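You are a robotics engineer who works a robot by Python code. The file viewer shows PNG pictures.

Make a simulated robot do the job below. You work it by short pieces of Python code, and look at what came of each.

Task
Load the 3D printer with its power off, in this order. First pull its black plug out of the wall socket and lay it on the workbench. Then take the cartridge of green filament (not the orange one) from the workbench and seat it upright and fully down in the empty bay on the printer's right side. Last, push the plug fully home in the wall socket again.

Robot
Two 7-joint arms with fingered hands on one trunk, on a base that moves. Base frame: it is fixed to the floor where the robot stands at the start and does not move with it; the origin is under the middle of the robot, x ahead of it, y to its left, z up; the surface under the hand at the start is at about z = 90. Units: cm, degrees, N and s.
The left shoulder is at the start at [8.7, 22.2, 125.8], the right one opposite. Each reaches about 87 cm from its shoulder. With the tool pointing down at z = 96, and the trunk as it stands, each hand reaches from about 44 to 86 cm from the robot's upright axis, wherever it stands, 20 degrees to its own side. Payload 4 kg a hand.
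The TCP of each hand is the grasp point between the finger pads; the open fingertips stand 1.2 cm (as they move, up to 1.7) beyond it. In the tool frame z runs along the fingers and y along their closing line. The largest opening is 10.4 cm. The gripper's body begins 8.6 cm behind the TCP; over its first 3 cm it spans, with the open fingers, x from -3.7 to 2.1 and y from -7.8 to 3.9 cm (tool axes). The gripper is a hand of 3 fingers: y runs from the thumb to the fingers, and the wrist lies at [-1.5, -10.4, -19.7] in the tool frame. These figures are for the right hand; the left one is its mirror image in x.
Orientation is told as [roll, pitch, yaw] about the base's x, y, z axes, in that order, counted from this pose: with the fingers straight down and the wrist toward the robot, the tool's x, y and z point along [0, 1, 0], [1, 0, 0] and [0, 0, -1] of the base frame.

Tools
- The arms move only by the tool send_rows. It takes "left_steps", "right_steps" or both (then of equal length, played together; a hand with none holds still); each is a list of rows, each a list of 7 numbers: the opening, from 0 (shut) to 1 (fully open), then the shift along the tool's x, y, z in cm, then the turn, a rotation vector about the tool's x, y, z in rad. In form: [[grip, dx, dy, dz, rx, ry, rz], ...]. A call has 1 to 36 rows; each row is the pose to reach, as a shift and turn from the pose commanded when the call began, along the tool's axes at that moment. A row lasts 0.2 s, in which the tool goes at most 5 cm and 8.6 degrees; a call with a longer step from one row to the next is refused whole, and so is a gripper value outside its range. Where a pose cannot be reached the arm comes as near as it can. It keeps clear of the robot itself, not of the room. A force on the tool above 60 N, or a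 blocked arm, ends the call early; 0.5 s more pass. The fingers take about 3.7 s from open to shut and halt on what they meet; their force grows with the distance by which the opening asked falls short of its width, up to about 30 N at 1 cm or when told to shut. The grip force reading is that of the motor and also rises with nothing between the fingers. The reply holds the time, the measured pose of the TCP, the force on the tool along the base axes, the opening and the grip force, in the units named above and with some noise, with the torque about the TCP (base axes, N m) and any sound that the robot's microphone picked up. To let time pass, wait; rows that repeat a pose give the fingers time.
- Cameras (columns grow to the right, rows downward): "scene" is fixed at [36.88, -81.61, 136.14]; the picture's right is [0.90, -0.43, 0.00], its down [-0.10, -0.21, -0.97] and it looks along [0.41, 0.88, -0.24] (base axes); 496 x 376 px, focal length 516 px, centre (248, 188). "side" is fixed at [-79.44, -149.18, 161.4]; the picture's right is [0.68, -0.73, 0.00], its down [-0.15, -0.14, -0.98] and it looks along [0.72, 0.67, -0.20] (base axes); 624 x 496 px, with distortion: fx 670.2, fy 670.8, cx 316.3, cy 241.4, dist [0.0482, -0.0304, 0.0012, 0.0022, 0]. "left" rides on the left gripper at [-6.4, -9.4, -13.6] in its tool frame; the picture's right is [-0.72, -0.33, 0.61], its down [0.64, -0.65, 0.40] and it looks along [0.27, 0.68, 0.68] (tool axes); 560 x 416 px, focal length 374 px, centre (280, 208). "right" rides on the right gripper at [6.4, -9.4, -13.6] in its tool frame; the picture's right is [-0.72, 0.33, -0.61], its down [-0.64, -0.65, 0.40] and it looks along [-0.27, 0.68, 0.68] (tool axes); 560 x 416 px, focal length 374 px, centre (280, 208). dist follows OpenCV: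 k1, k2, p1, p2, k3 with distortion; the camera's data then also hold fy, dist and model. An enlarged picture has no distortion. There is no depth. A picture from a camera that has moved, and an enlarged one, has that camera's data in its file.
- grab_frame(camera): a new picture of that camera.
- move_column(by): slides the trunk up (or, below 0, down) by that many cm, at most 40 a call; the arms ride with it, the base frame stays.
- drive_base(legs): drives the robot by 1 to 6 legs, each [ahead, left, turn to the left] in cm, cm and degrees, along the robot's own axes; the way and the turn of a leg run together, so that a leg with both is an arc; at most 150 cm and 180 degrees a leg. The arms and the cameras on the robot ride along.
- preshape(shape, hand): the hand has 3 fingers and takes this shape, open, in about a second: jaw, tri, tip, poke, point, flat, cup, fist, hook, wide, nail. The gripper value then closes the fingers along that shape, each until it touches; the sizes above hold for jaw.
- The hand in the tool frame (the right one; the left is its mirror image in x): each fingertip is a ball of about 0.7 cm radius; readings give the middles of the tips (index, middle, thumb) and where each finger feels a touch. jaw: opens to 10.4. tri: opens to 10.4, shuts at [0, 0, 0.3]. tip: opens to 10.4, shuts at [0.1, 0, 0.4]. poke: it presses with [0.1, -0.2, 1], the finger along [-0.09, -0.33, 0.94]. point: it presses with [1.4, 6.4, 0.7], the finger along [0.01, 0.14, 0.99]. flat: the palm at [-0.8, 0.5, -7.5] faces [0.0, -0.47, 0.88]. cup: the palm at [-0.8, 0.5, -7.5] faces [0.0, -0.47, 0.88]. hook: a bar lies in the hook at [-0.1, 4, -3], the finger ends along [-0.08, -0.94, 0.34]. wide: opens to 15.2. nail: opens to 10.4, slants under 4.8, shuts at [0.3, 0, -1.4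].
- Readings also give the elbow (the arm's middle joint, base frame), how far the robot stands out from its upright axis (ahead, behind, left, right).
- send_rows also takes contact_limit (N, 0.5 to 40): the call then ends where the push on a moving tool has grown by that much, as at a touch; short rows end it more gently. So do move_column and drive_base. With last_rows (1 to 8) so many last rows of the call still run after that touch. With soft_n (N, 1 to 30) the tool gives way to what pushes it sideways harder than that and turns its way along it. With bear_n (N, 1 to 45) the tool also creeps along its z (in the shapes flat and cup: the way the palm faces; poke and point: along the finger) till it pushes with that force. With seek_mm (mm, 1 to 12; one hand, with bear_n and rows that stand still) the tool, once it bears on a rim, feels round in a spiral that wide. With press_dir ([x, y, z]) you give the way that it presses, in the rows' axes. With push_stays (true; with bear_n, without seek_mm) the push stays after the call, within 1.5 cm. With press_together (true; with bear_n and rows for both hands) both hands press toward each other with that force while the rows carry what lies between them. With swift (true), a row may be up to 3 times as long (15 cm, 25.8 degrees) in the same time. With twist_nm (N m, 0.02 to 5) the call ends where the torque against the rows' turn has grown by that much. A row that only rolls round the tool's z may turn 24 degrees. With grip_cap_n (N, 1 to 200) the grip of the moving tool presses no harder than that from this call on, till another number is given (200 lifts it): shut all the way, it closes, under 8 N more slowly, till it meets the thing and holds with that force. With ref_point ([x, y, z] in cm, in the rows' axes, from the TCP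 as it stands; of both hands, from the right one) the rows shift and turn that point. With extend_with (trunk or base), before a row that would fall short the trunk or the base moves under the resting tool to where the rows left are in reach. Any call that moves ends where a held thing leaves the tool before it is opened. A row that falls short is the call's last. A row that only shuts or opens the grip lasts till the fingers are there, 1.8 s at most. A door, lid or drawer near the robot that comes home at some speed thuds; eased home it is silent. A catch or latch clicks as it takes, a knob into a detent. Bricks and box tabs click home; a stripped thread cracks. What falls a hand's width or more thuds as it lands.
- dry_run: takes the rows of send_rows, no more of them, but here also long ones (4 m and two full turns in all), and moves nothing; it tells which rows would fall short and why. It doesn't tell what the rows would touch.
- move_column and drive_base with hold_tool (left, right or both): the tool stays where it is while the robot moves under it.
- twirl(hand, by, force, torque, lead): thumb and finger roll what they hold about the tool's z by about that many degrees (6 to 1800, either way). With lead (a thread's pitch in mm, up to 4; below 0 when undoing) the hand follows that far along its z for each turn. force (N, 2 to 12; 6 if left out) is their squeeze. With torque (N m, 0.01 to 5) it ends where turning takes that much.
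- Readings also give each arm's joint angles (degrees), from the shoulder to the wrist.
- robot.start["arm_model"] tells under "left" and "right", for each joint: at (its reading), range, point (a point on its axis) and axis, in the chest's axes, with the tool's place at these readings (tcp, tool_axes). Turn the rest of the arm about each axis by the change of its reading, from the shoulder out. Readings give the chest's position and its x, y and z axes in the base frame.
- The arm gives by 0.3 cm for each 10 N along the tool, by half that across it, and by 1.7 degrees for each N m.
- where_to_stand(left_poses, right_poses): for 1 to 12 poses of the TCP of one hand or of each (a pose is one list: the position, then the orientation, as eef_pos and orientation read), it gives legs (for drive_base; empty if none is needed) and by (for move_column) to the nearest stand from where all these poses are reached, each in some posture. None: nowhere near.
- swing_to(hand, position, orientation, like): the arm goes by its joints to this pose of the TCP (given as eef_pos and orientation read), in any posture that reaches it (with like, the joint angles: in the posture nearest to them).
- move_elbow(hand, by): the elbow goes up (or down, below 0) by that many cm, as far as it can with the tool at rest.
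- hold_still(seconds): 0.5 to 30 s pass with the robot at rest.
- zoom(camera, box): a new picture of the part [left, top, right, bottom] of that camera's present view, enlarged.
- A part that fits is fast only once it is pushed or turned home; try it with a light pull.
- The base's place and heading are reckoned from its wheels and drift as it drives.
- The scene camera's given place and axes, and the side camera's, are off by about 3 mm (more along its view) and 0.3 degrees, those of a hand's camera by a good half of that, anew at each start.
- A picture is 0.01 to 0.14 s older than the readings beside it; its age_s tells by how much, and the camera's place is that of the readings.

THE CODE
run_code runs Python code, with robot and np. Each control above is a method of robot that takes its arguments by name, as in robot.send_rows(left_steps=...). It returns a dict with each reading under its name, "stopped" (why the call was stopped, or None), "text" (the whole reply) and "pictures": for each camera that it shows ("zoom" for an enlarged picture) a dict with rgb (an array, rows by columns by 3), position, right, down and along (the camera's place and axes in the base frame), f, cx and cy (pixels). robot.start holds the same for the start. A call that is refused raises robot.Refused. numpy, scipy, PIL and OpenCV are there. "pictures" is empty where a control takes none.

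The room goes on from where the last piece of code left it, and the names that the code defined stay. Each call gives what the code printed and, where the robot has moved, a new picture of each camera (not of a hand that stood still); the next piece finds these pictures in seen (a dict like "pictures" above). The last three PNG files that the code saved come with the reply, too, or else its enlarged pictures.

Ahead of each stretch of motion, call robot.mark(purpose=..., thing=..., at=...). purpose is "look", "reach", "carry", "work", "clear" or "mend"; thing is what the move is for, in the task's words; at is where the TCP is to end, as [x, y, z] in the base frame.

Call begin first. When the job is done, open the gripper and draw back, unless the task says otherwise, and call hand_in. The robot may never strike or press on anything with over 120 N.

Request:
begin()

```text
The code runs in /workdir/runs/start0.
time_s: 0.0
left_eef_pos: [47.29, 24.0, 119.51]
left_orientation: [0.0, 0.1, -0.1]
left_ft_force: [-0.2, -0.7, 0.0]
left_wrist_torque: [0.01, -0.01, -0.01]
left_width: 10.37
left_gripper_force: 0.1
left_shape: jaw
left_fingertips: [[-0.57, 5.77, 0.29], [1.06, 5.9, 0.44], [-0.02, -5.88, 0.19]]
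left_joint angles: [54.9, 85.6, -25.0, 132.7, 78.8, -88.4, 60.0]
left_elbow: [20.95, 51.92, 129.52]
right_eef_pos: [56.61, -16.99, 117.63]
right_orientation: [0.0, 0.1, 0.0]
right_ft_force: [0.0, 0.0, -0.4]
right_wrist_torque: [0.01, -0.01, 0.01]
right_width: 10.38
right_gripper_force: 0.0
right_shape: jaw
right_fingertips: [[0.61, 5.79, 0.25], [-1.17, 5.92, 0.36], [-0.05, -5.89, 0.2]]
right_joint angles: [76.3, 69.5, -52.6, 116.7, -110.9, 85.3, -116.7]
right_elbow: [30.54, -45.4, 130.07]
trunk travel left (down, up): [-66.4, 27.6]
robot x, y, heading: [-0.12, -0.07, 0.2]
stands out: [64.3, 33.6, 58.7, 52.6]
chest position: [0.21, -0.02, 124.7]
chest axes: [[1.0, 0.0, -0.0024], [0.0, 1.0, -0.0003], [0.0024, 0.0003, 1.0]]
at 0 s; pictures: scene, right, left, side
```

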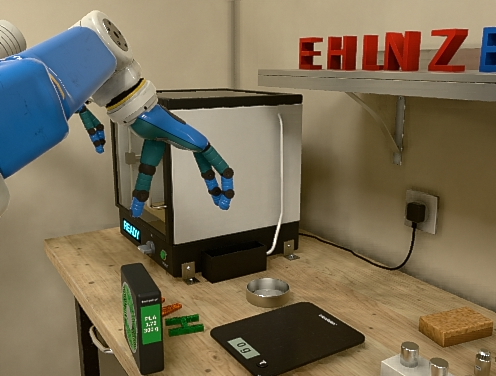

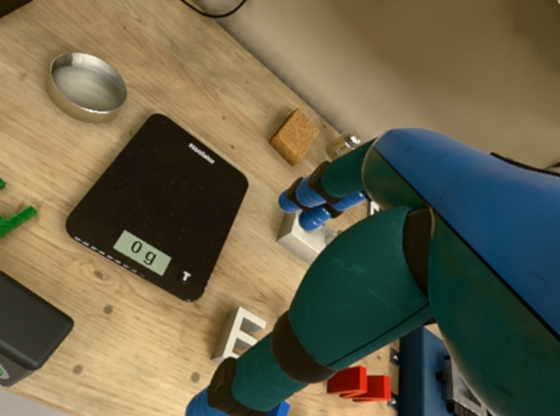

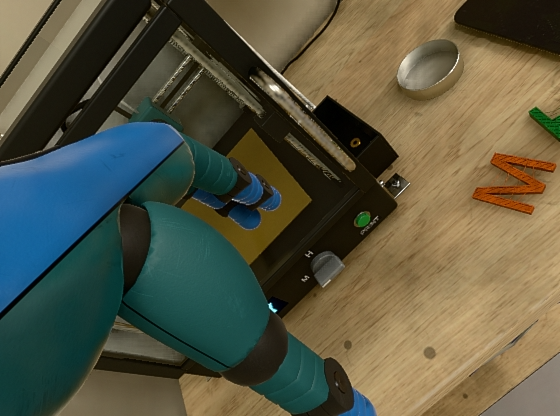

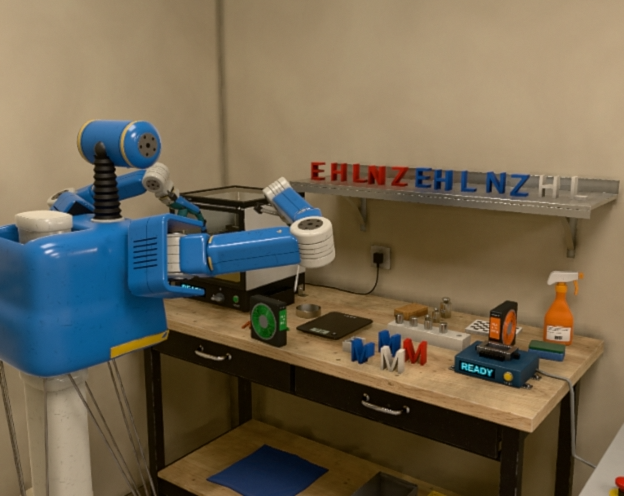

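```python
from PIL import Image
import json
print({k:v for k,v in robot.start.items() if k not in ('pictures','text')})
Z={}
def zm(name,cam,box):
    r=robot.zoom(camera=cam,box=box)
    p=r['pictures']['zoom']; Z[name]=p
    Image.fromarray(np.array(p['rgb']).astype(np.uint8)).save(name+'.png')
    print(name,np.array(p['rgb']).shape,{k:v for k,v in p.items() if k!='rgb'})
    return p
zm('s_plug','scene',[385,175,465,255])
zm('d_plug','side',[350,230,410,290])
zm('s_bay','scene',[175,215,305,305])
```

```text
{'stopped': None, 'time_s': 0.0, 'left_eef_pos': [47.29, 24.0, 119.51], 'left_orientation': [0.0, 0.1, -0.1], 'left_ft_force': [-0.2, -0.7, 0.0], 'left_wrist_torque': [0.01, -0.01, -0.01], 'left_width': 10.37, 'left_gripper_force': 0.1, 'left_shape': 'jaw', 'left_fingertips': [[-0.57, 5.77, 0.29], [1.06, 5.9, 0.44], [-0.02, -5.88, 0.19]], 'left_joint angles': [54.9, 85.6, -25.0, 132.7, 78.8, -88.4, 60.0], 'left_elbow': [20.95, 51.92, 129.52], 'right_eef_pos': [56.61, -16.99, 117.63], 'right_orientation': [0.0, 0.1, 0.0], 'right_ft_force': [0.0, 0.0, -0.4], 'right_wrist_torque': [0.01, -0.01, 0.01], 'right_width': 10.38, 'right_gripper_force': 0.0, 'right_shape': 'jaw', 'right_fingertips': [[0.61, 5.79, 0.25], [-1.17, 5.92, 0.36], [-0.05, -5.89, 0.2]], 'right_joint angles': [76.3, 69.5, -52.6, 116.7, -110.9, 85.3, -116.7], 'right_elbow': [30.54, -45.4, 130.07], 'trunk travel left (down, up)': [-66.4, 27.6], 'robot x, y, heading': [-0.12, -0.07, 0.2], 'stands out': [64.3, 33.6, 58.7, 52.6], 'chest position': [0.21, -0.02, 124.7], 'chest axes': [[1.0, 0.0, -0.0024], [0.0, 1.0, -0.0003], [0.0024, 0.0003, 1.0]], 'arm_model': {'left': {'at': [54.87, 85.6, -24.95, 132.72, 78.84, -88.42, 60.04], 'range': [[-66.0, 170.0], [-23.0, 147.0], [-147.0, 147.0], [2.0, 144.0], [-164.0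, 164.0], [-115.0, 115.0], [-172.0, 172.0]], 'point': [[6.7, 15.46, 0.11], [8.39, 22.2, 0.95], [11.28, 31.33, 1.66], [20.54, 51.72, 4.65], [27.16, 44.34, 8.59], [36.17, 25.49, 14.68], [39.5, 25.49, 10.3]], 'axis': [[0.0007, -0.9552, -0.2958], [0.5736, -0.2419, 0.7826], [-0.3007, -0.9509, -0.0735], [0.4488, -0.0731, -0.8906], [-0.4142, 0.8661, -0.2798], [-0.69, -0.4993, -0.5241], [-0.6047, -0.0002, 0.7964]], 'slides': [False, False, False, False, False, False, False], 'tcp': [46.69, 23.99, -5.01], 'tool_axes': [[0.0, 1.0, 0.0003], [1.0, 0.0, 0.0037], [0.0037, 0.0003, -1.0]]}, 'right': {'at': [76.31, 69.48, -52.59, 116.72, -110.94, 85.31, -116.73], 'range': [[-66.0, 170.0], [-23.0, 147.0], [-147.0, 147.0], [2.0, 144.0], [-164.0, 164.0], [-115.0, 115.0], [-172.0, 172.0]], 'point': [[6.7, -15.54, 0.1], [8.71, -22.08, 1.61], [14.41, -29.74, 2.54], [29.98, -45.85, 5.54], [36.75, -38.07, 8.3], [45.58, -18.7, 12.8], [48.91, -18.7, 8.42]], 'axis': [[-0.0007, -0.9554, 0.2952], [-0.2344, -0.2868, -0.9289], [0.594, -0.7986, 0.0967], [-0.2813, -0.0936, 0.955], [0.4061, 0.8901, 0.2068], [-0.7115, 0.45, -0.5397], [0.6047, 0.001, -0.7964]], 'slides': [False, False, False, False, False, False, False], 'tcp': [56.1, -17.17, -6.89], 'tool_axes': [[-0.0005, 1.0, 0.0009], [1.0, 0.0005, 0.0037], [0.0037, 0.0009, -1.0]]}}}
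s_plug (376, 496, 3) {'position': array([ 36.88, -81.61, 136.14]), 'right': array([ 0.9045, -0.4265,  0.    ]), 'down': array([-0.1013, -0.2148, -0.9714]), 'along': array([ 0.4143,  0.8786, -0.2374]), 'f': 2427.7, 'cx': -583.9, 'cy': 61.1, 'age_s': 0.049}
d_plug (497, 624, 3) {'position': array([ -79.44, -149.18,  161.4 ]), 'right': array([ 0.6813, -0.732 ,  0.    ]), 'down': array([-0.1466, -0.1365, -0.9797]), 'along': array([ 0.7172,  0.6675, -0.2003]), 'f': 5554.5, 'cx': -215.1, 'cy': 94.2, 'age_s': 0.024}
s_bay (376, 496, 3) {'position': array([ 36.88, -81.61, 136.14]), 'right': array([ 0.9045, -0.4265,  0.    ]), 'down': array([-0.1013, -0.2148, -0.9714]), 'along': array([ 0.4143,  0.8786, -0.2374]), 'f': 1970.7, 'cx': 278.5, 'cy': -86.7, 'age_s': 0.049}
at 0 s; pictures: s_plug.png, d_plug.png, s_bay.png
```

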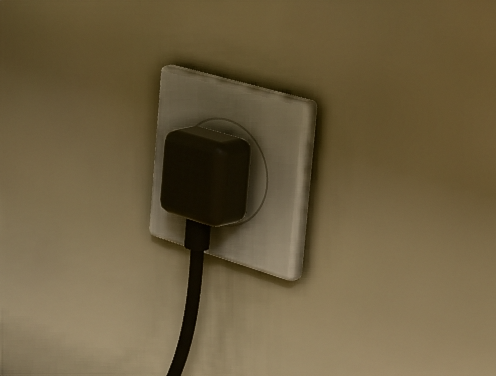

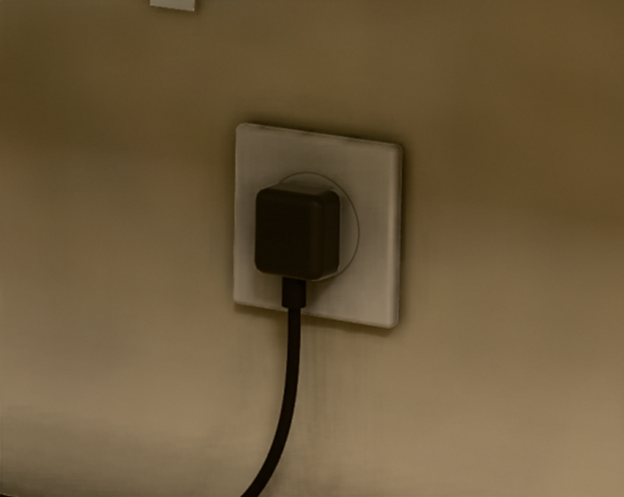

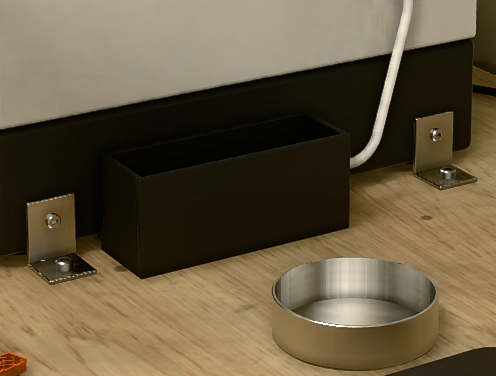

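```python
zm('s_cart','scene',[85,255,205,376])
zm('d_cart','side',[235,285,305,355])
zm('l_bay','left',[300,80,420,210])
```

```text
s_cart (376, 496, 3) {'position': array([ 36.88, -81.61, 136.14]), 'right': array([ 0.9045, -0.4265,  0.    ]), 'down': array([-0.1013, -0.2148, -0.9714]), 'along': array([ 0.4143,  0.8786, -0.2374]), 'f': 1605.1, 'cx': 568.1, 'cy': -208.2, 'age_s': 0.049}
d_cart (497, 624, 3) {'position': array([ -79.44, -149.18,  161.4 ]), 'right': array([ 0.6813, -0.732 ,  0.    ]), 'down': array([-0.1466, -0.1365, -0.9797]), 'along': array([ 0.7172,  0.6675, -0.2003]), 'f': 4771.1, 'cx': 641.6, 'cy': -309.8, 'age_s': 0.024}
l_bay (416, 560, 3) {'position': array([ 37.79,  17.74, 133.03]), 'right': array([-0.3267, -0.7194, -0.6129]), 'down': array([-0.6532,  0.6406, -0.4036]), 'along': array([ 0.683 ,  0.2685, -0.6793]), 'f': 1197.5, 'cx': 24.0, 'cy': 409.6, 'age_s': 0.034}
at 0 s; pictures: s_cart.png, d_cart.png, l_bay.png
```

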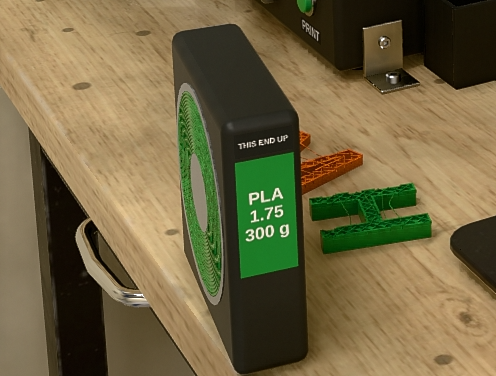

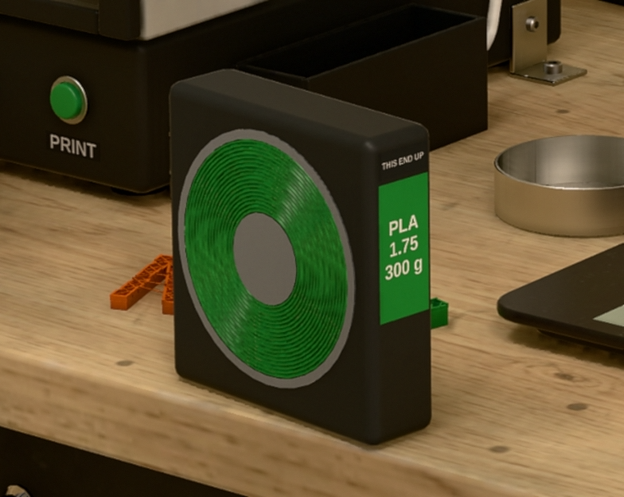

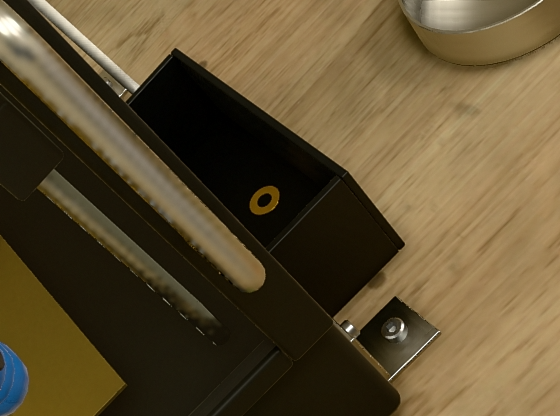

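```python
zm('d_bench','side',[220,150,470,390])
zm('s_bench','scene',[280,180,496,376])
zm('r_cart','right',[0,250,140,416])
```

```text
d_bench (497, 624, 3) {'position': array([ -79.44, -149.18,  161.4 ]), 'right': array([ 0.6813, -0.732 ,  0.    ]), 'down': array([-0.1466, -0.1365, -0.9797]), 'along': array([ 0.7172,  0.6675, -0.2003]), 'f': 1391.4, 'cx': 253.0, 'cy': 189.3, 'age_s': 0.024}
s_bench (376, 496, 3) {'position': array([ 36.88, -81.61, 136.14]), 'right': array([ 0.9045, -0.4265,  0.    ]), 'down': array([-0.1013, -0.2148, -0.9714]), 'along': array([ 0.4143,  0.8786, -0.2374]), 'f': 990.9, 'cx': 20.2, 'cy': 15.3, 'age_s': 0.049}
r_cart (416, 560, 3) {'position': array([ 47.12, -10.59, 131.23]), 'right': array([ 0.3273, -0.7182,  0.614 ]), 'down': array([-0.6509, -0.6424, -0.4045]), 'along': array([ 0.685 , -0.2673, -0.6778]), 'f': 937.8, 'cx': 701.7, 'cy': -105.3, 'age_s': 0.044}
at 0 s; pictures: d_bench.png, s_bench.png, r_cart.png
```

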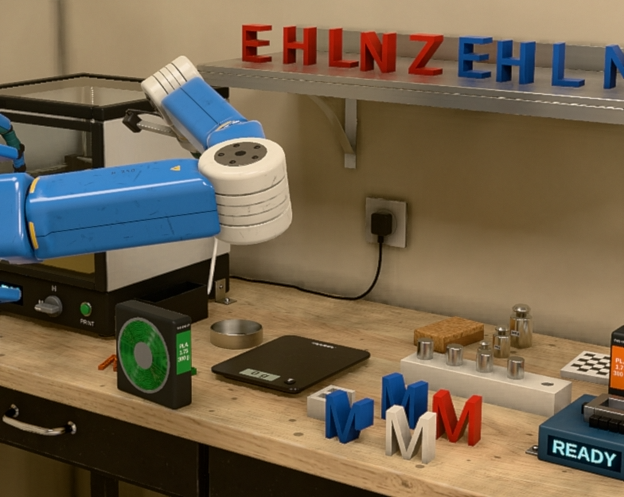

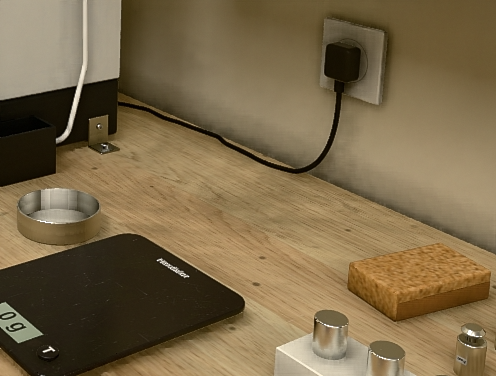

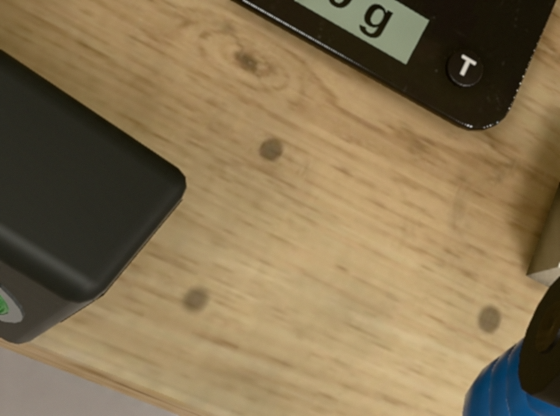

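```python
import cv2
from scipy.spatial.transform import Rotation as Rot
np.set_printoptions(precision=2,suppress=True)
S0=robot.start['pictures']
for k in S0: Z[k+'0']=S0[k]
def P(p): return Z[p] if isinstance(p,str) else p
def ray(p,u,v):
    p=P(p)
    if 'dist' in p and p['dist'] is not None:
        K=np.array([[p['f'],0,p['cx']],[0,p.get('fy',p['f']),p['cy']],[0,0,1]])
        x,y=cv2.undistortPoints(np.array([[[u,v]]],float),K,np.array(p['dist'],float))[0,0]
    else:
        x=(u-p['cx'])/p['f'];y=(v-p['cy'])/p['f']
    d=np.array(p['along'])+x*np.array(p['right'])+y*np.array(p['down'])
    return np.array(p['position'],float),d/np.linalg.norm(d)
def tri(*obs):
    A=np.zeros((3,3));b=np.zeros(3);rs=[]
    for o in obs:
        c,d=ray(*o);M=np.eye(3)-np.outer(d,d);A+=M;b+=M@c;rs.append((c,M))
    X=np.linalg.solve(A,b)
    return X,np.array([np.linalg.norm(M@(X-c)) for c,M in rs])
def onp(p,u,v,val,ax=2):
    c,d=ray(p,u,v);return c+d*(val-c[ax])/d[ax]
def proj(p,X):
    p=P(p);q=np.array(X,float)-p['position']
    z=q@p['along']
    return np.stack([p['cx']+p['f']*(q@p['right'])/z,p['cy']+p['f']*(q@p['down'])/z],-1)
def show(p,name,box=None,s=2,g=0.6,pts=None,lines=None,grid=0):
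    im=np.array(P(p)['rgb']).astype(np.float32)/255
    h,w=im.shape[:2]
    if box is None: box=[0,0,w,h]
    im=im[box[1]:box[3],box[0]:box[2]]
    im=(np.clip(im,0,1)**g*255).astype(np.uint8)
    im=cv2.resize(im,None,fx=s,fy=s,interpolation=cv2.INTER_CUBIC)
    f=lambda q:(int(round((q[0]-box[0]+.5)*s-.5)),int(round((q[1]-box[1]+.5)*s-.5)))
    if grid:
        for u in range(-(-box[0]//grid)*grid,box[2],grid):
            x=f((u,0))[0];cv2.line(im,(x,0),(x,8),(255,255,0),1);cv2.putText(im,str(u),(x+1,20),0,.4,(255,255,0),1)
        for v in range(-(-box[1]//grid)*grid,box[3],grid):
            y=f((0,v))[1];cv2.line(im,(0,y),(8,y),(255,255,0),1);cv2.putText(im,str(v),(10,y+4),0,.4,(255,255,0),1)
    if pts is not None:
        for X in pts: cv2.circle(im,f(proj(p,X)),3,(255,0,0),1)
    if lines is not None:
        for a,b in lines: cv2.line(im,f(proj(p,a)),f(proj(p,b)),(0,255,255),1,cv2.LINE_AA)
    Image.fromarray(im).save(name+'.png')
print('plate TL',tri(('s_plug',163,66),('d_plug',238,124)))
print('plate TR',tri(('s_plug',312,101),('d_plug',397,145)))
print('plate BR',tri(('s_plug',295,281),('d_plug',392,328)))
print('plate BL',tri(('s_plug',150,233),('d_plug',234,302)))
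print('relief bottom',tri(('s_plug',197,249),('d_plug',294,307)))
print('bay top outer rear',tri(('s_bay',350,133),('l_bay',175,48),('d_cart',487,17)))
print('bay top outer front',tri(('s_bay',140,179),('l_bay',346,172),('d_cart',308,79)))
print('bay bot outer front',tri(('s_bay',141,279),('l_bay',404,246)))
print('bay bot outer rear',tri(('s_bay',349,227),('d_cart',487,129)))
show('s_plug','a',[130,50,330,300],4,.45,grid=20)
show('d_plug','b',[220,110,420,340],4,.45,grid=20)
show('s_bay','c',[80,90,380,300],3,.4,grid=20)
```

```text
plate TL (array([118.04,   6.03, 108.45]), array([0.38, 0.38]))
plate TR (array([119.76,  -1.81, 108.35]), array([0.36, 0.36]))
plate BR (array([118.5 ,  -2.84, 100.21]), array([0.41, 0.41]))
plate BL (array([117.42,   5.5 , 100.23]), array([0.38, 0.38]))
relief bottom (array([116.18,   1.02, 100.94]), array([0.41, 0.41]))
bay top outer rear (array([87.63, 16.84, 95.79]), array([0.36, 0.37, 0.47]))
bay top outer front (array([73.59, 15.21, 95.83]), array([0.4 , 0.37, 0.46]))
bay bot outer front (array([73.74, 15.21, 89.42]), array([0.26, 0.26]))
bay bot outer rear (array([88.28, 17.61, 89.63]), array([0.37, 0.37]))
at 0 s; pictures: a.png, b.png, c.png
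```

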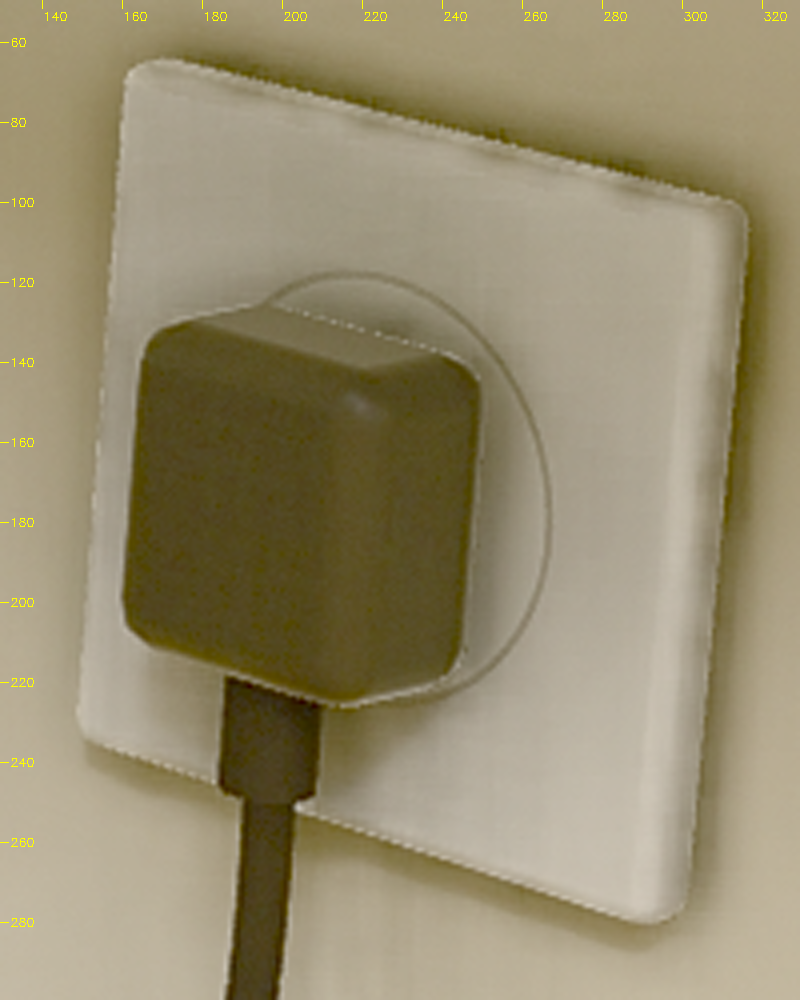

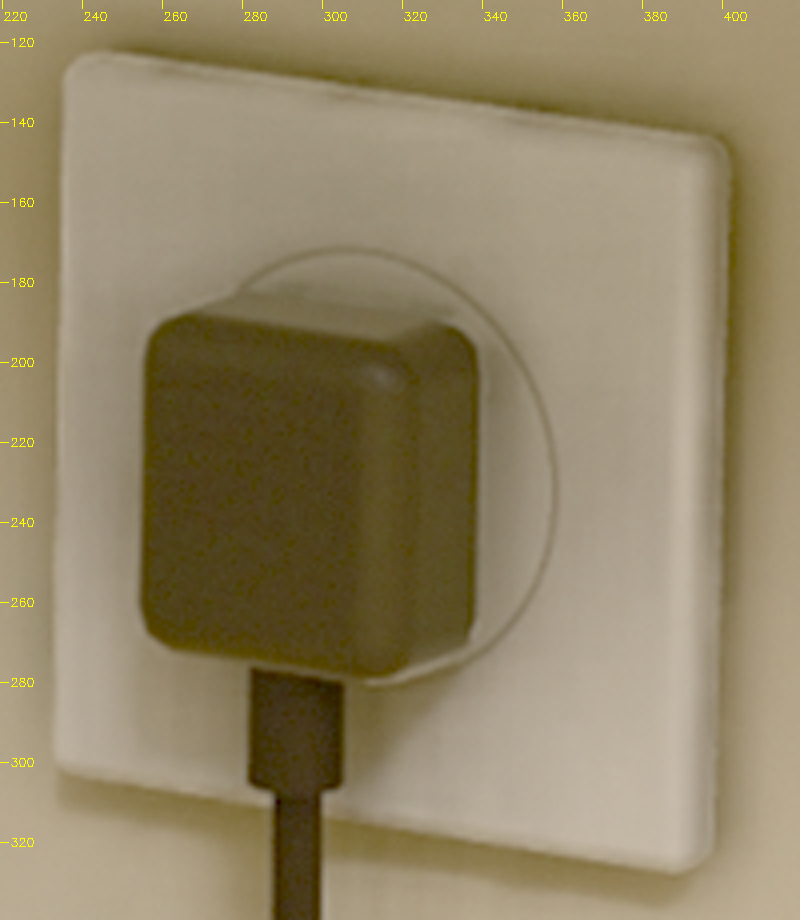

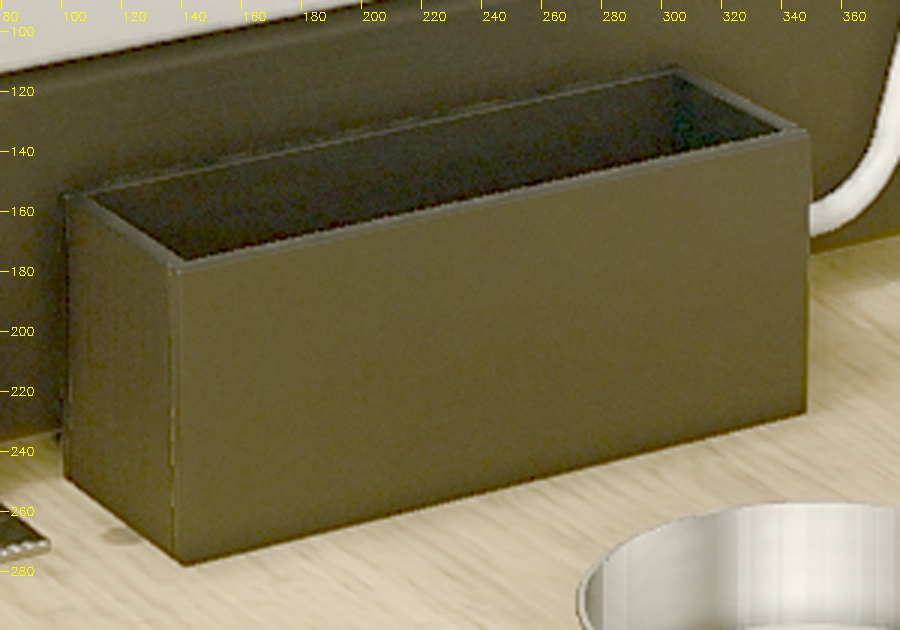

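```python
zm('s_scale','scene',[195,290,310,376])
zm('r_scale','right',[60,200,220,320])
zm('d_scale','side',[290,295,380,350])
```

```text
s_scale (376, 496, 3) {'position': array([ 36.88, -81.61, 136.14]), 'right': array([ 0.9 , -0.43,  0.  ]), 'down': array([-0.1 , -0.21, -0.97]), 'along': array([ 0.41,  0.88, -0.24]), 'f': 2227.8, 'cx': 228.6, 'cy': -434.9, 'age_s': 0.049}
r_scale (416, 560, 3) {'position': array([ 47.12, -10.59, 131.23]), 'right': array([ 0.33, -0.72,  0.61]), 'down': array([-0.65, -0.64, -0.4 ]), 'along': array([ 0.69, -0.27, -0.68]), 'f': 1297.3, 'cx': 765.3, 'cy': 27.7, 'age_s': 0.044}
d_scale (497, 624, 3) {'position': array([ -79.44, -149.18,  161.4 ]), 'right': array([ 0.68, -0.73,  0.  ]), 'down': array([-0.15, -0.14, -0.98]), 'along': array([ 0.72,  0.67, -0.2 ]), 'f': 4654.5, 'cx': 182.3, 'cy': -313.7, 'age_s': 0.024}
at 0 s; pictures: s_scale.png, r_scale.png, d_scale.png
```

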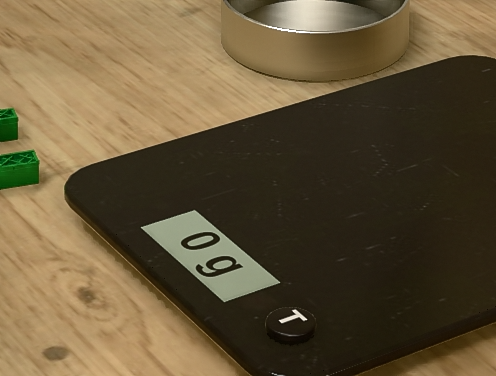

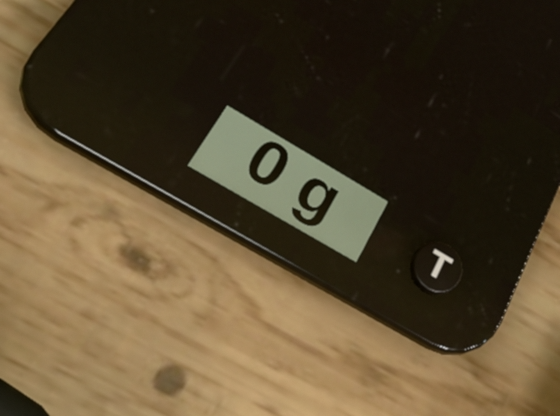

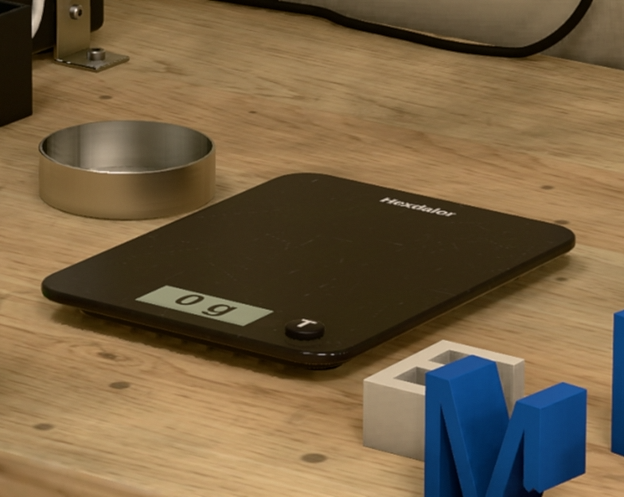

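```python
zm('l_let','left',[400,0,560,230])
zm('r_wall','right',[140,0,380,180])
zm('d_prn','side',[195,270,310,335])
```

```text
l_let (416, 560, 3) {'position': array([ 37.79,  17.74, 133.03]), 'right': array([-0.33, -0.72, -0.61]), 'down': array([-0.65,  0.64, -0.4 ]), 'along': array([ 0.68,  0.27, -0.68]), 'f': 676.8, 'cx': 53.6, 'cy': 376.2, 'age_s': 0.034}
r_wall (416, 560, 3) {'position': array([ 47.12, -10.59, 131.23]), 'right': array([ 0.33, -0.72,  0.61]), 'down': array([-0.65, -0.64, -0.4 ]), 'along': array([ 0.69, -0.27, -0.68]), 'f': 864.8, 'cx': 326.2, 'cy': 480.7, 'age_s': 0.044}
d_prn (497, 624, 3) {'position': array([ -79.44, -149.18,  161.4 ]), 'right': array([ 0.68, -0.73,  0.  ]), 'down': array([-0.15, -0.14, -0.98]), 'along': array([ 0.72,  0.67, -0.2 ]), 'f': 3637.4, 'cx': 657.9, 'cy': -82.6, 'age_s': 0.024}
at 0 s; pictures: l_let.png, r_wall.png, d_prn.png
```

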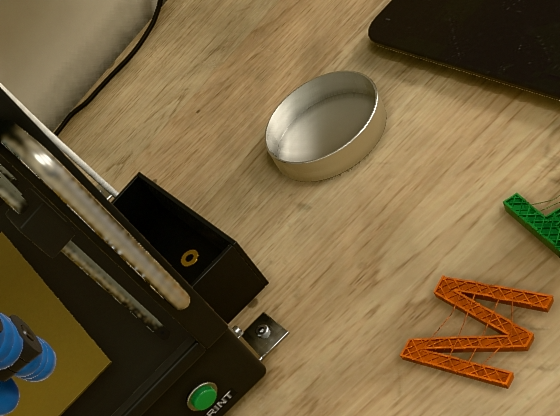

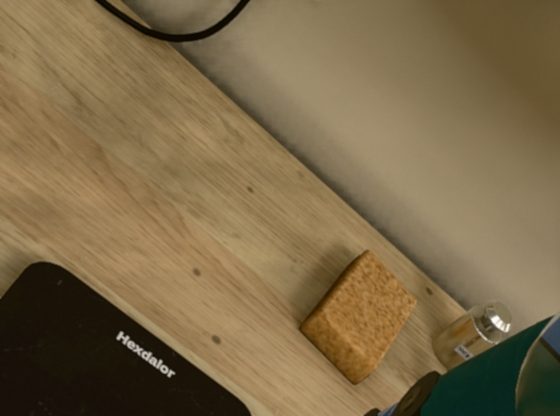

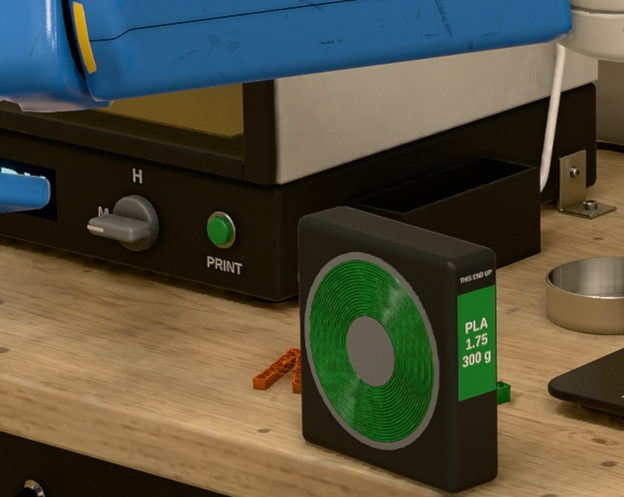

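```python
zm('s_top','scene',[150,20,420,180])
zm('d_top','side',[170,150,390,260])
zm('s_prn','scene',[110,215,210,300])
```

```text
s_top (376, 496, 3) {'position': array([ 36.88, -81.61, 136.14]), 'right': array([ 0.9 , -0.43,  0.  ]), 'down': array([-0.1 , -0.21, -0.97]), 'along': array([ 0.41,  0.88, -0.24]), 'f': 948.9, 'cx': 180.0, 'cy': 345.4, 'age_s': 0.049}
d_top (497, 624, 3) {'position': array([ -79.44, -149.18,  161.4 ]), 'right': array([ 0.68, -0.73,  0.  ]), 'down': array([-0.15, -0.14, -0.98]), 'along': array([ 0.72,  0.67, -0.2 ]), 'f': 1902.8, 'cx': 415.0, 'cy': 351.5, 'age_s': 0.024}
s_prn (376, 496, 3) {'position': array([ 36.88, -81.61, 136.14]), 'right': array([ 0.9 , -0.43,  0.  ]), 'down': array([-0.1 , -0.21, -0.97]), 'along': array([ 0.41,  0.88, -0.24]), 'f': 2284.9, 'cx': 637.3, 'cy': -119.4, 'age_s': 0.049}
at 0 s; pictures: s_top.png, d_top.png, s_prn.png
```

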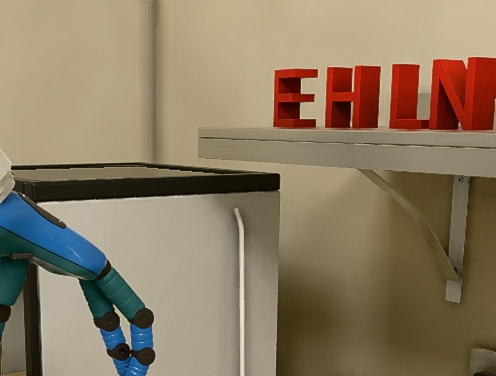

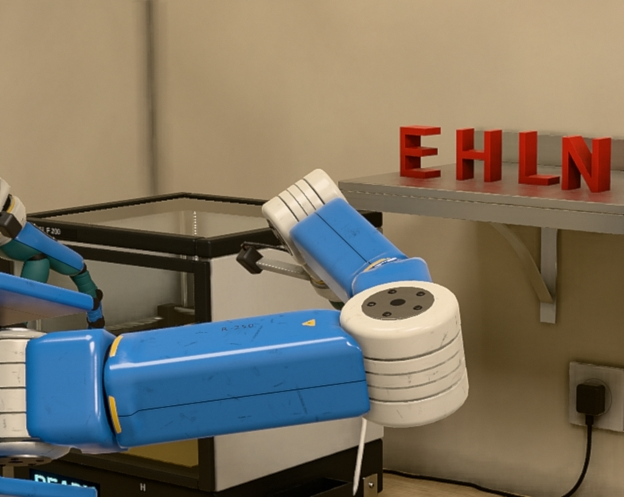

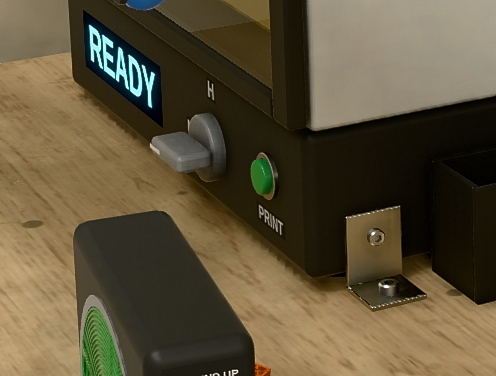

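```python
from scipy.optimize import least_squares
RAW={k:dict(v) for k,v in Z.items()}
def camof(n):
    if n.startswith('s_') or n.startswith('scene'): return 'scene'
    if n.startswith('d_') or n.startswith('side'): return 'side'
    if n.startswith('l_') or n.startswith('left'): return 'left'
    return 'right'
CAL={c:np.zeros(6) for c in ['scene','side','left','right']}
def corr(p,c):
    # c: shift (cam axes), rotvec(deg, cam axes)
    q=dict(p);Rm=np.stack([p['right'],p['down'],p['along']],1)
    q['position']=np.array(p['position'])+Rm@c[:3]
    R2=Rm@Rot.from_rotvec(np.radians(c[3:])).as_matrix()
    q['right'],q['down'],q['along']=R2[:,0],R2[:,1],R2[:,2]
    return q
OBS={
'dFL':[('s_scale',141,227),('r_scale',188,165),('d_scale',135,299)],
'dRL':[('s_scale',194,209.5),('r_scale',227,105),('d_scale',165,285)],
'dRR':[('s_scale',280,281),('r_scale',388,202),('d_scale',273,311)],
'dFR':[('s_scale',223,302),('r_scale',357,262),('d_scale',242,326)],
'k1':[('s_scale',56,353),('r_scale',170,380),('d_scale',119,385),('r_cart',271,149),('s_cart',443,360)],
'k2':[('r_cart',195,299),('d_scale',43,427)],
'k3':[('r_cart',489,319),('d_scale',313,458)],
'k4':[('r_wall',196,272),('d_scale',547,187),('s_bench',244,257)],
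'k5':[('r_wall',216,340),('d_scale',562,222),('s_bench',246,283)],
'sc1':[('s_bay',64,260),('l_bay',392,326),('s_prn',388,283)],
'br1':[('s_bay',97,270),('l_bay',395,296)],
'br2':[('s_bay',51,281),('l_bay',441,333)],
'sc2':[('s_bay',448,168),('d_scale',97,51),('d_cart',553,65)],
'bayTR':[('s_bay',349,133),('l_bay',175,48),('d_cart',487,17)],
'bayTF':[('s_bay',140,179),('l_bay',346,172),('d_cart',308,79)],
'kbayBF':[('s_bay',141,278),('l_bay',404,246)],
'kbayBR':[('s_bay',348.5,227),('d_cart',487,129)],
'la1':[('s_cart',235,163),('d_cart',379,185)],
'la2':[('s_cart',294,152),('d_cart',428,172)],
'la3':[('s_cart',298,265),('d_cart',429,310)],
'la4':[('s_cart',241,278),('d_cart',381,325)],
'rel':[('s_plug',196,249),('d_plug',294,306)],
'hex':[('r_wall',146,355),('d_scale',417,207),('s_bench',173,268)],
'shelf':[('s_top',198,128),('d_top',339,182)],
'brk':[('s_top',452,302),('d_top',547,322)],
'btn':[('s_prn',260,176),('d_prn',218,230),('l_let',203,398)],
}
def bundle(OBS,extra=None):
    names=list(OBS);cams=list(CAL)
    X0=[tri(*OBS[n])[0] for n in names]
    x0=np.concatenate([np.concatenate([CAL[c] for c in cams]),np.ravel(X0),[90.]])
    def res(x):
        C={c:x[6*i:6*i+6] for i,c in enumerate(cams)};r=[]
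        X={n:x[24+3*i:27+3*i] for i,n in enumerate(names)}
        for c in cams:
            s=1 if c in('scene','side') else .55
            r+=list(C[c]/(s*np.array([.25,.25,.45,.25,.25,.25])))
        pc={}
        for n in names:
            for (pn,u,v) in OBS[n]:
                if pn not in pc: pc[pn]=corr(RAW[pn],C[camof(pn)])
                r+=list((proj(pc[pn],X[n])-[u+.5,v+.5])/1.0)
            if n[0]=='k': r.append((X[n][2]-x[-1])/.03)
        r.append((X['bayTR'][2]-X['bayTF'][2])/.03)
        for a,b in[('bayTF','kbayBF'),('bayTR','kbayBR'),('la1','la4'),('la2','la3')]: r+=list((X[a][:2]-X[b][:2])/.03)
        return np.array(r)
    s=least_squares(res,x0,loss='soft_l1',f_scale=1.5)
    for i,c in enumerate(cams): CAL[c]=s.x[6*i:6*i+6];print(c,CAL[c])
    for k in RAW: Z[k]=corr(RAW[k],CAL[camof(k)]);Z[k]['cx']-=.5;Z[k]['cy']-=.5
    print('table',s.x[-1],'rms',np.sqrt(np.mean(s.fun**2)))
    for i,n in enumerate(names):
        X=s.x[24+3*i:27+3*i];print(n,X,[np.round(proj(pn,X)-[u,v],1).tolist() for pn,u,v in OBS[n]])
    return s
s=bundle(OBS)
def reg(name,p):
    RAW[name]=dict(p);Z[name]=corr(p,CAL[camof(name)]);Z[name]['cx']-=.5;Z[name]['cy']-=.5
def zm(name,cam,box,save=True):
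    p=robot.zoom(camera=cam,box=[int(b) for b in box])['pictures']['zoom'];reg(name,p)
    if save: Image.fromarray(np.array(p['rgb']).astype(np.uint8)).save(name+'.png')
```

```text
scene [-0.43  0.02 -0.35  0.02 -0.04 -0.1 ]
side [ 0.17  0.04 -0.06 -0.13 -0.01  0.05]
left [ 0.01 -0.09 -0.02  0.08  0.   -0.09]
right [-0.08 -0.07  0.01 -0.01 -0.02  0.09]
table 89.68931346607685 rms 1.4668435713589019
dFL [ 65.94 -11.11  91.54] [[-0.4, -0.1], [0.5, -0.3], [-0.2, 0.5]]
dRL [ 68.3  -10.8   91.54] [[-0.2, -0.3], [-0.1, -0.0], [0.5, 0.3]]
dRR [ 69.02 -16.78  91.56] [[-0.8, 0.5], [0.1, -0.4], [0.6, -0.3]]
dFR [ 66.62 -17.08  91.54] [[0.2, -0.3], [-0.6, 0.3], [0.7, -0.1]]
k1 [ 61.04 -14.82  89.69] [[-0.3, -0.2], [-0.2, 0.0], [0.4, 0.6], [0.1, 0.2], [0.4, -0.8]]
k2 [ 55.11 -15.95  89.69] [[-0.0, -0.0], [0.0, 0.1]]
k3 [ 60.25 -26.87  89.69] [[-0.0, -0.1], [0.0, 0.2]]
k4 [ 96.08 -10.82  89.69] [[0.2, 0.4], [-1.2, -0.2], [16.3, 0.0]]
k5 [ 92.21 -14.84  89.69] [[0.2, 0.1], [-1.3, -0.2], [8.5, 0.7]]
sc1 [69.75 17.75 90.41] [[0.2, -0.3], [0.7, 0.9], [0.9, -0.6]]
br1 [71.38 16.82 89.85] [[-0.0, 0.0], [-0.0, -0.0]]
br2 [68.43 16.45 89.83] [[-1.3, 1.1], [-0.7, -0.9]]
sc2 [96.86 21.16 90.26] [[0.2, 1.3], [-0.8, 0.0], [0.4, -0.9]]
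bayTR [87.37 16.7  95.67] [[0.2, 0.0], [-0.0, 0.1], [-0.3, -0.3]]
bayTF [73.38 15.07 95.68] [[-0.6, -0.4], [-0.2, 0.1], [0.1, 0.6]]
kbayBF [73.37 15.08 89.68] [[-0.1, 0.2], [-0.2, -0.7]]
kbayBR [87.37 16.7  89.69] [[-0.4, -0.1], [0.5, 0.2]]
la1 [ 51.68 -12.49 101.31] [[0.0, -0.3], [0.1, 0.2]]
la2 [ 54.52 -12.46 101.23] [[-0.1, 0.3], [-0.4, -0.3]]
la3 [ 54.51 -12.46  95.2 ] [[0.6, 1.1], [-0.2, -0.8]]
la4 [ 51.68 -12.49  95.25] [[0.1, 0.5], [-0.2, -0.4]]
rel [114.85   0.02 101.06] [[-0.1, -0.6], [0.2, 0.6]]
hex [ 84.95 -11.8   91.5 ] [[-0.2, -0.1], [0.6, 0.1], [-1.0, -0.3]]
shelf [ 84.45  15.76 134.53] [[-0.2, 0.6], [0.2, -0.7]]
brk [115.96   8.27 113.54] [[-0.0, 0.1], [0.0, -0.1]]
btn [65.15 23.64 94.68] [[0.6, -0.5], [-0.3, 0.2], [0.6, 0.5]]
at 0 s; pictures: none, as the robot has not moved
```

```python
OBS['k4']=OBS['k4'][:2];OBS['k5']=OBS['k5'][:2]
s=bundle(OBS)
show('s_cart','a',[160,10,330,376],3,.5,grid=20)
show('d_cart','b',[160,55,450,460],3,.5,grid=20)
show('l_bay','c',[110,30,430,330],3,.4,grid=20)
```

```text
scene [-0.34  0.07 -0.13  0.02 -0.1  -0.14]
side [ 0.12 -0.01 -0.14 -0.14 -0.   -0.03]
left [ 0.03 -0.09 -0.02  0.09  0.02 -0.08]
right [-0.07 -0.07 -0.02  0.04  0.01  0.1 ]
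table 89.6865067343748 rms 0.4225140156253148
dFL [ 65.97 -11.1   91.54] [[-0.2, -0.1], [0.4, -0.2], [-0.3, 0.4]]
dRL [ 68.34 -10.79  91.54] [[0.1, -0.2], [-0.2, 0.1], [0.3, 0.1]]
dRR [ 69.05 -16.78  91.58] [[-0.5, 0.6], [0.0, -0.3], [0.4, -0.5]]
dFR [ 66.66 -17.08  91.55] [[0.4, -0.2], [-0.7, 0.4], [0.5, -0.3]]
k1 [ 61.07 -14.82  89.69] [[-0.4, 0.1], [-0.1, -0.1], [0.3, 0.4], [0.1, 0.1], [0.3, -0.6]]
k2 [ 55.15 -15.95  89.69] [[0.0, -0.0], [-0.0, 0.0]]
k3 [ 60.29 -26.88  89.69] [[-0.0, -0.1], [-0.0, 0.3]]
k4 [ 96.23 -10.81  89.68] [[0.5, 0.1], [-0.3, -0.3]]
k5 [ 92.34 -14.84  89.68] [[0.5, -0.1], [-0.3, -0.0]]
sc1 [69.74 17.72 90.41] [[0.1, -0.2], [0.7, 0.9], [0.8, -0.6]]
br1 [71.37 16.79 89.85] [[-0.0, 0.0], [-0.0, -0.0]]
br2 [68.42 16.42 89.82] [[-1.4, 1.1], [-0.7, -0.9]]
sc2 [96.68 20.96 90.35] [[0.3, 1.5], [-0.8, -0.0], [0.4, -1.0]]
bayTR [87.34 16.66 95.68] [[0.6, -0.0], [0.1, 0.1], [-0.5, -0.1]]
bayTF [73.36 15.04 95.68] [[-0.6, -0.5], [-0.2, 0.1], [0.1, 0.5]]
kbayBF [73.36 15.05 89.68] [[-0.1, 0.2], [-0.2, -0.7]]
kbayBR [87.34 16.67 89.69] [[-0.0, 0.0], [0.1, 0.4]]
la1 [ 51.75 -12.43 101.27] [[-0.0, -0.5], [0.2, 0.4]]
la2 [ 54.59 -12.42 101.2 ] [[-0.1, 0.1], [-0.2, -0.1]]
la3 [ 54.58 -12.41  95.17] [[0.5, 1.0], [-0.2, -0.8]]
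la4 [ 51.75 -12.43  95.21] [[0.0, 0.4], [-0.2, -0.4]]
rel [114.23  -0.49 101.3 ] [[-0.1, -0.6], [0.2, 0.6]]
hex [ 85.   -11.79  91.52] [[-0.3, 0.1], [0.4, 0.0], [-0.4, -0.3]]
shelf [ 84.45  15.83 134.48] [[-0.1, 0.3], [0.1, -0.3]]
brk [115.48   7.88 113.66] [[0.0, -0.2], [-0.0, 0.2]]
btn [65.15 23.62 94.65] [[0.6, -0.5], [-0.2, 0.2], [0.6, 0.6]]
at 0 s; pictures: a.png, b.png, c.png
```

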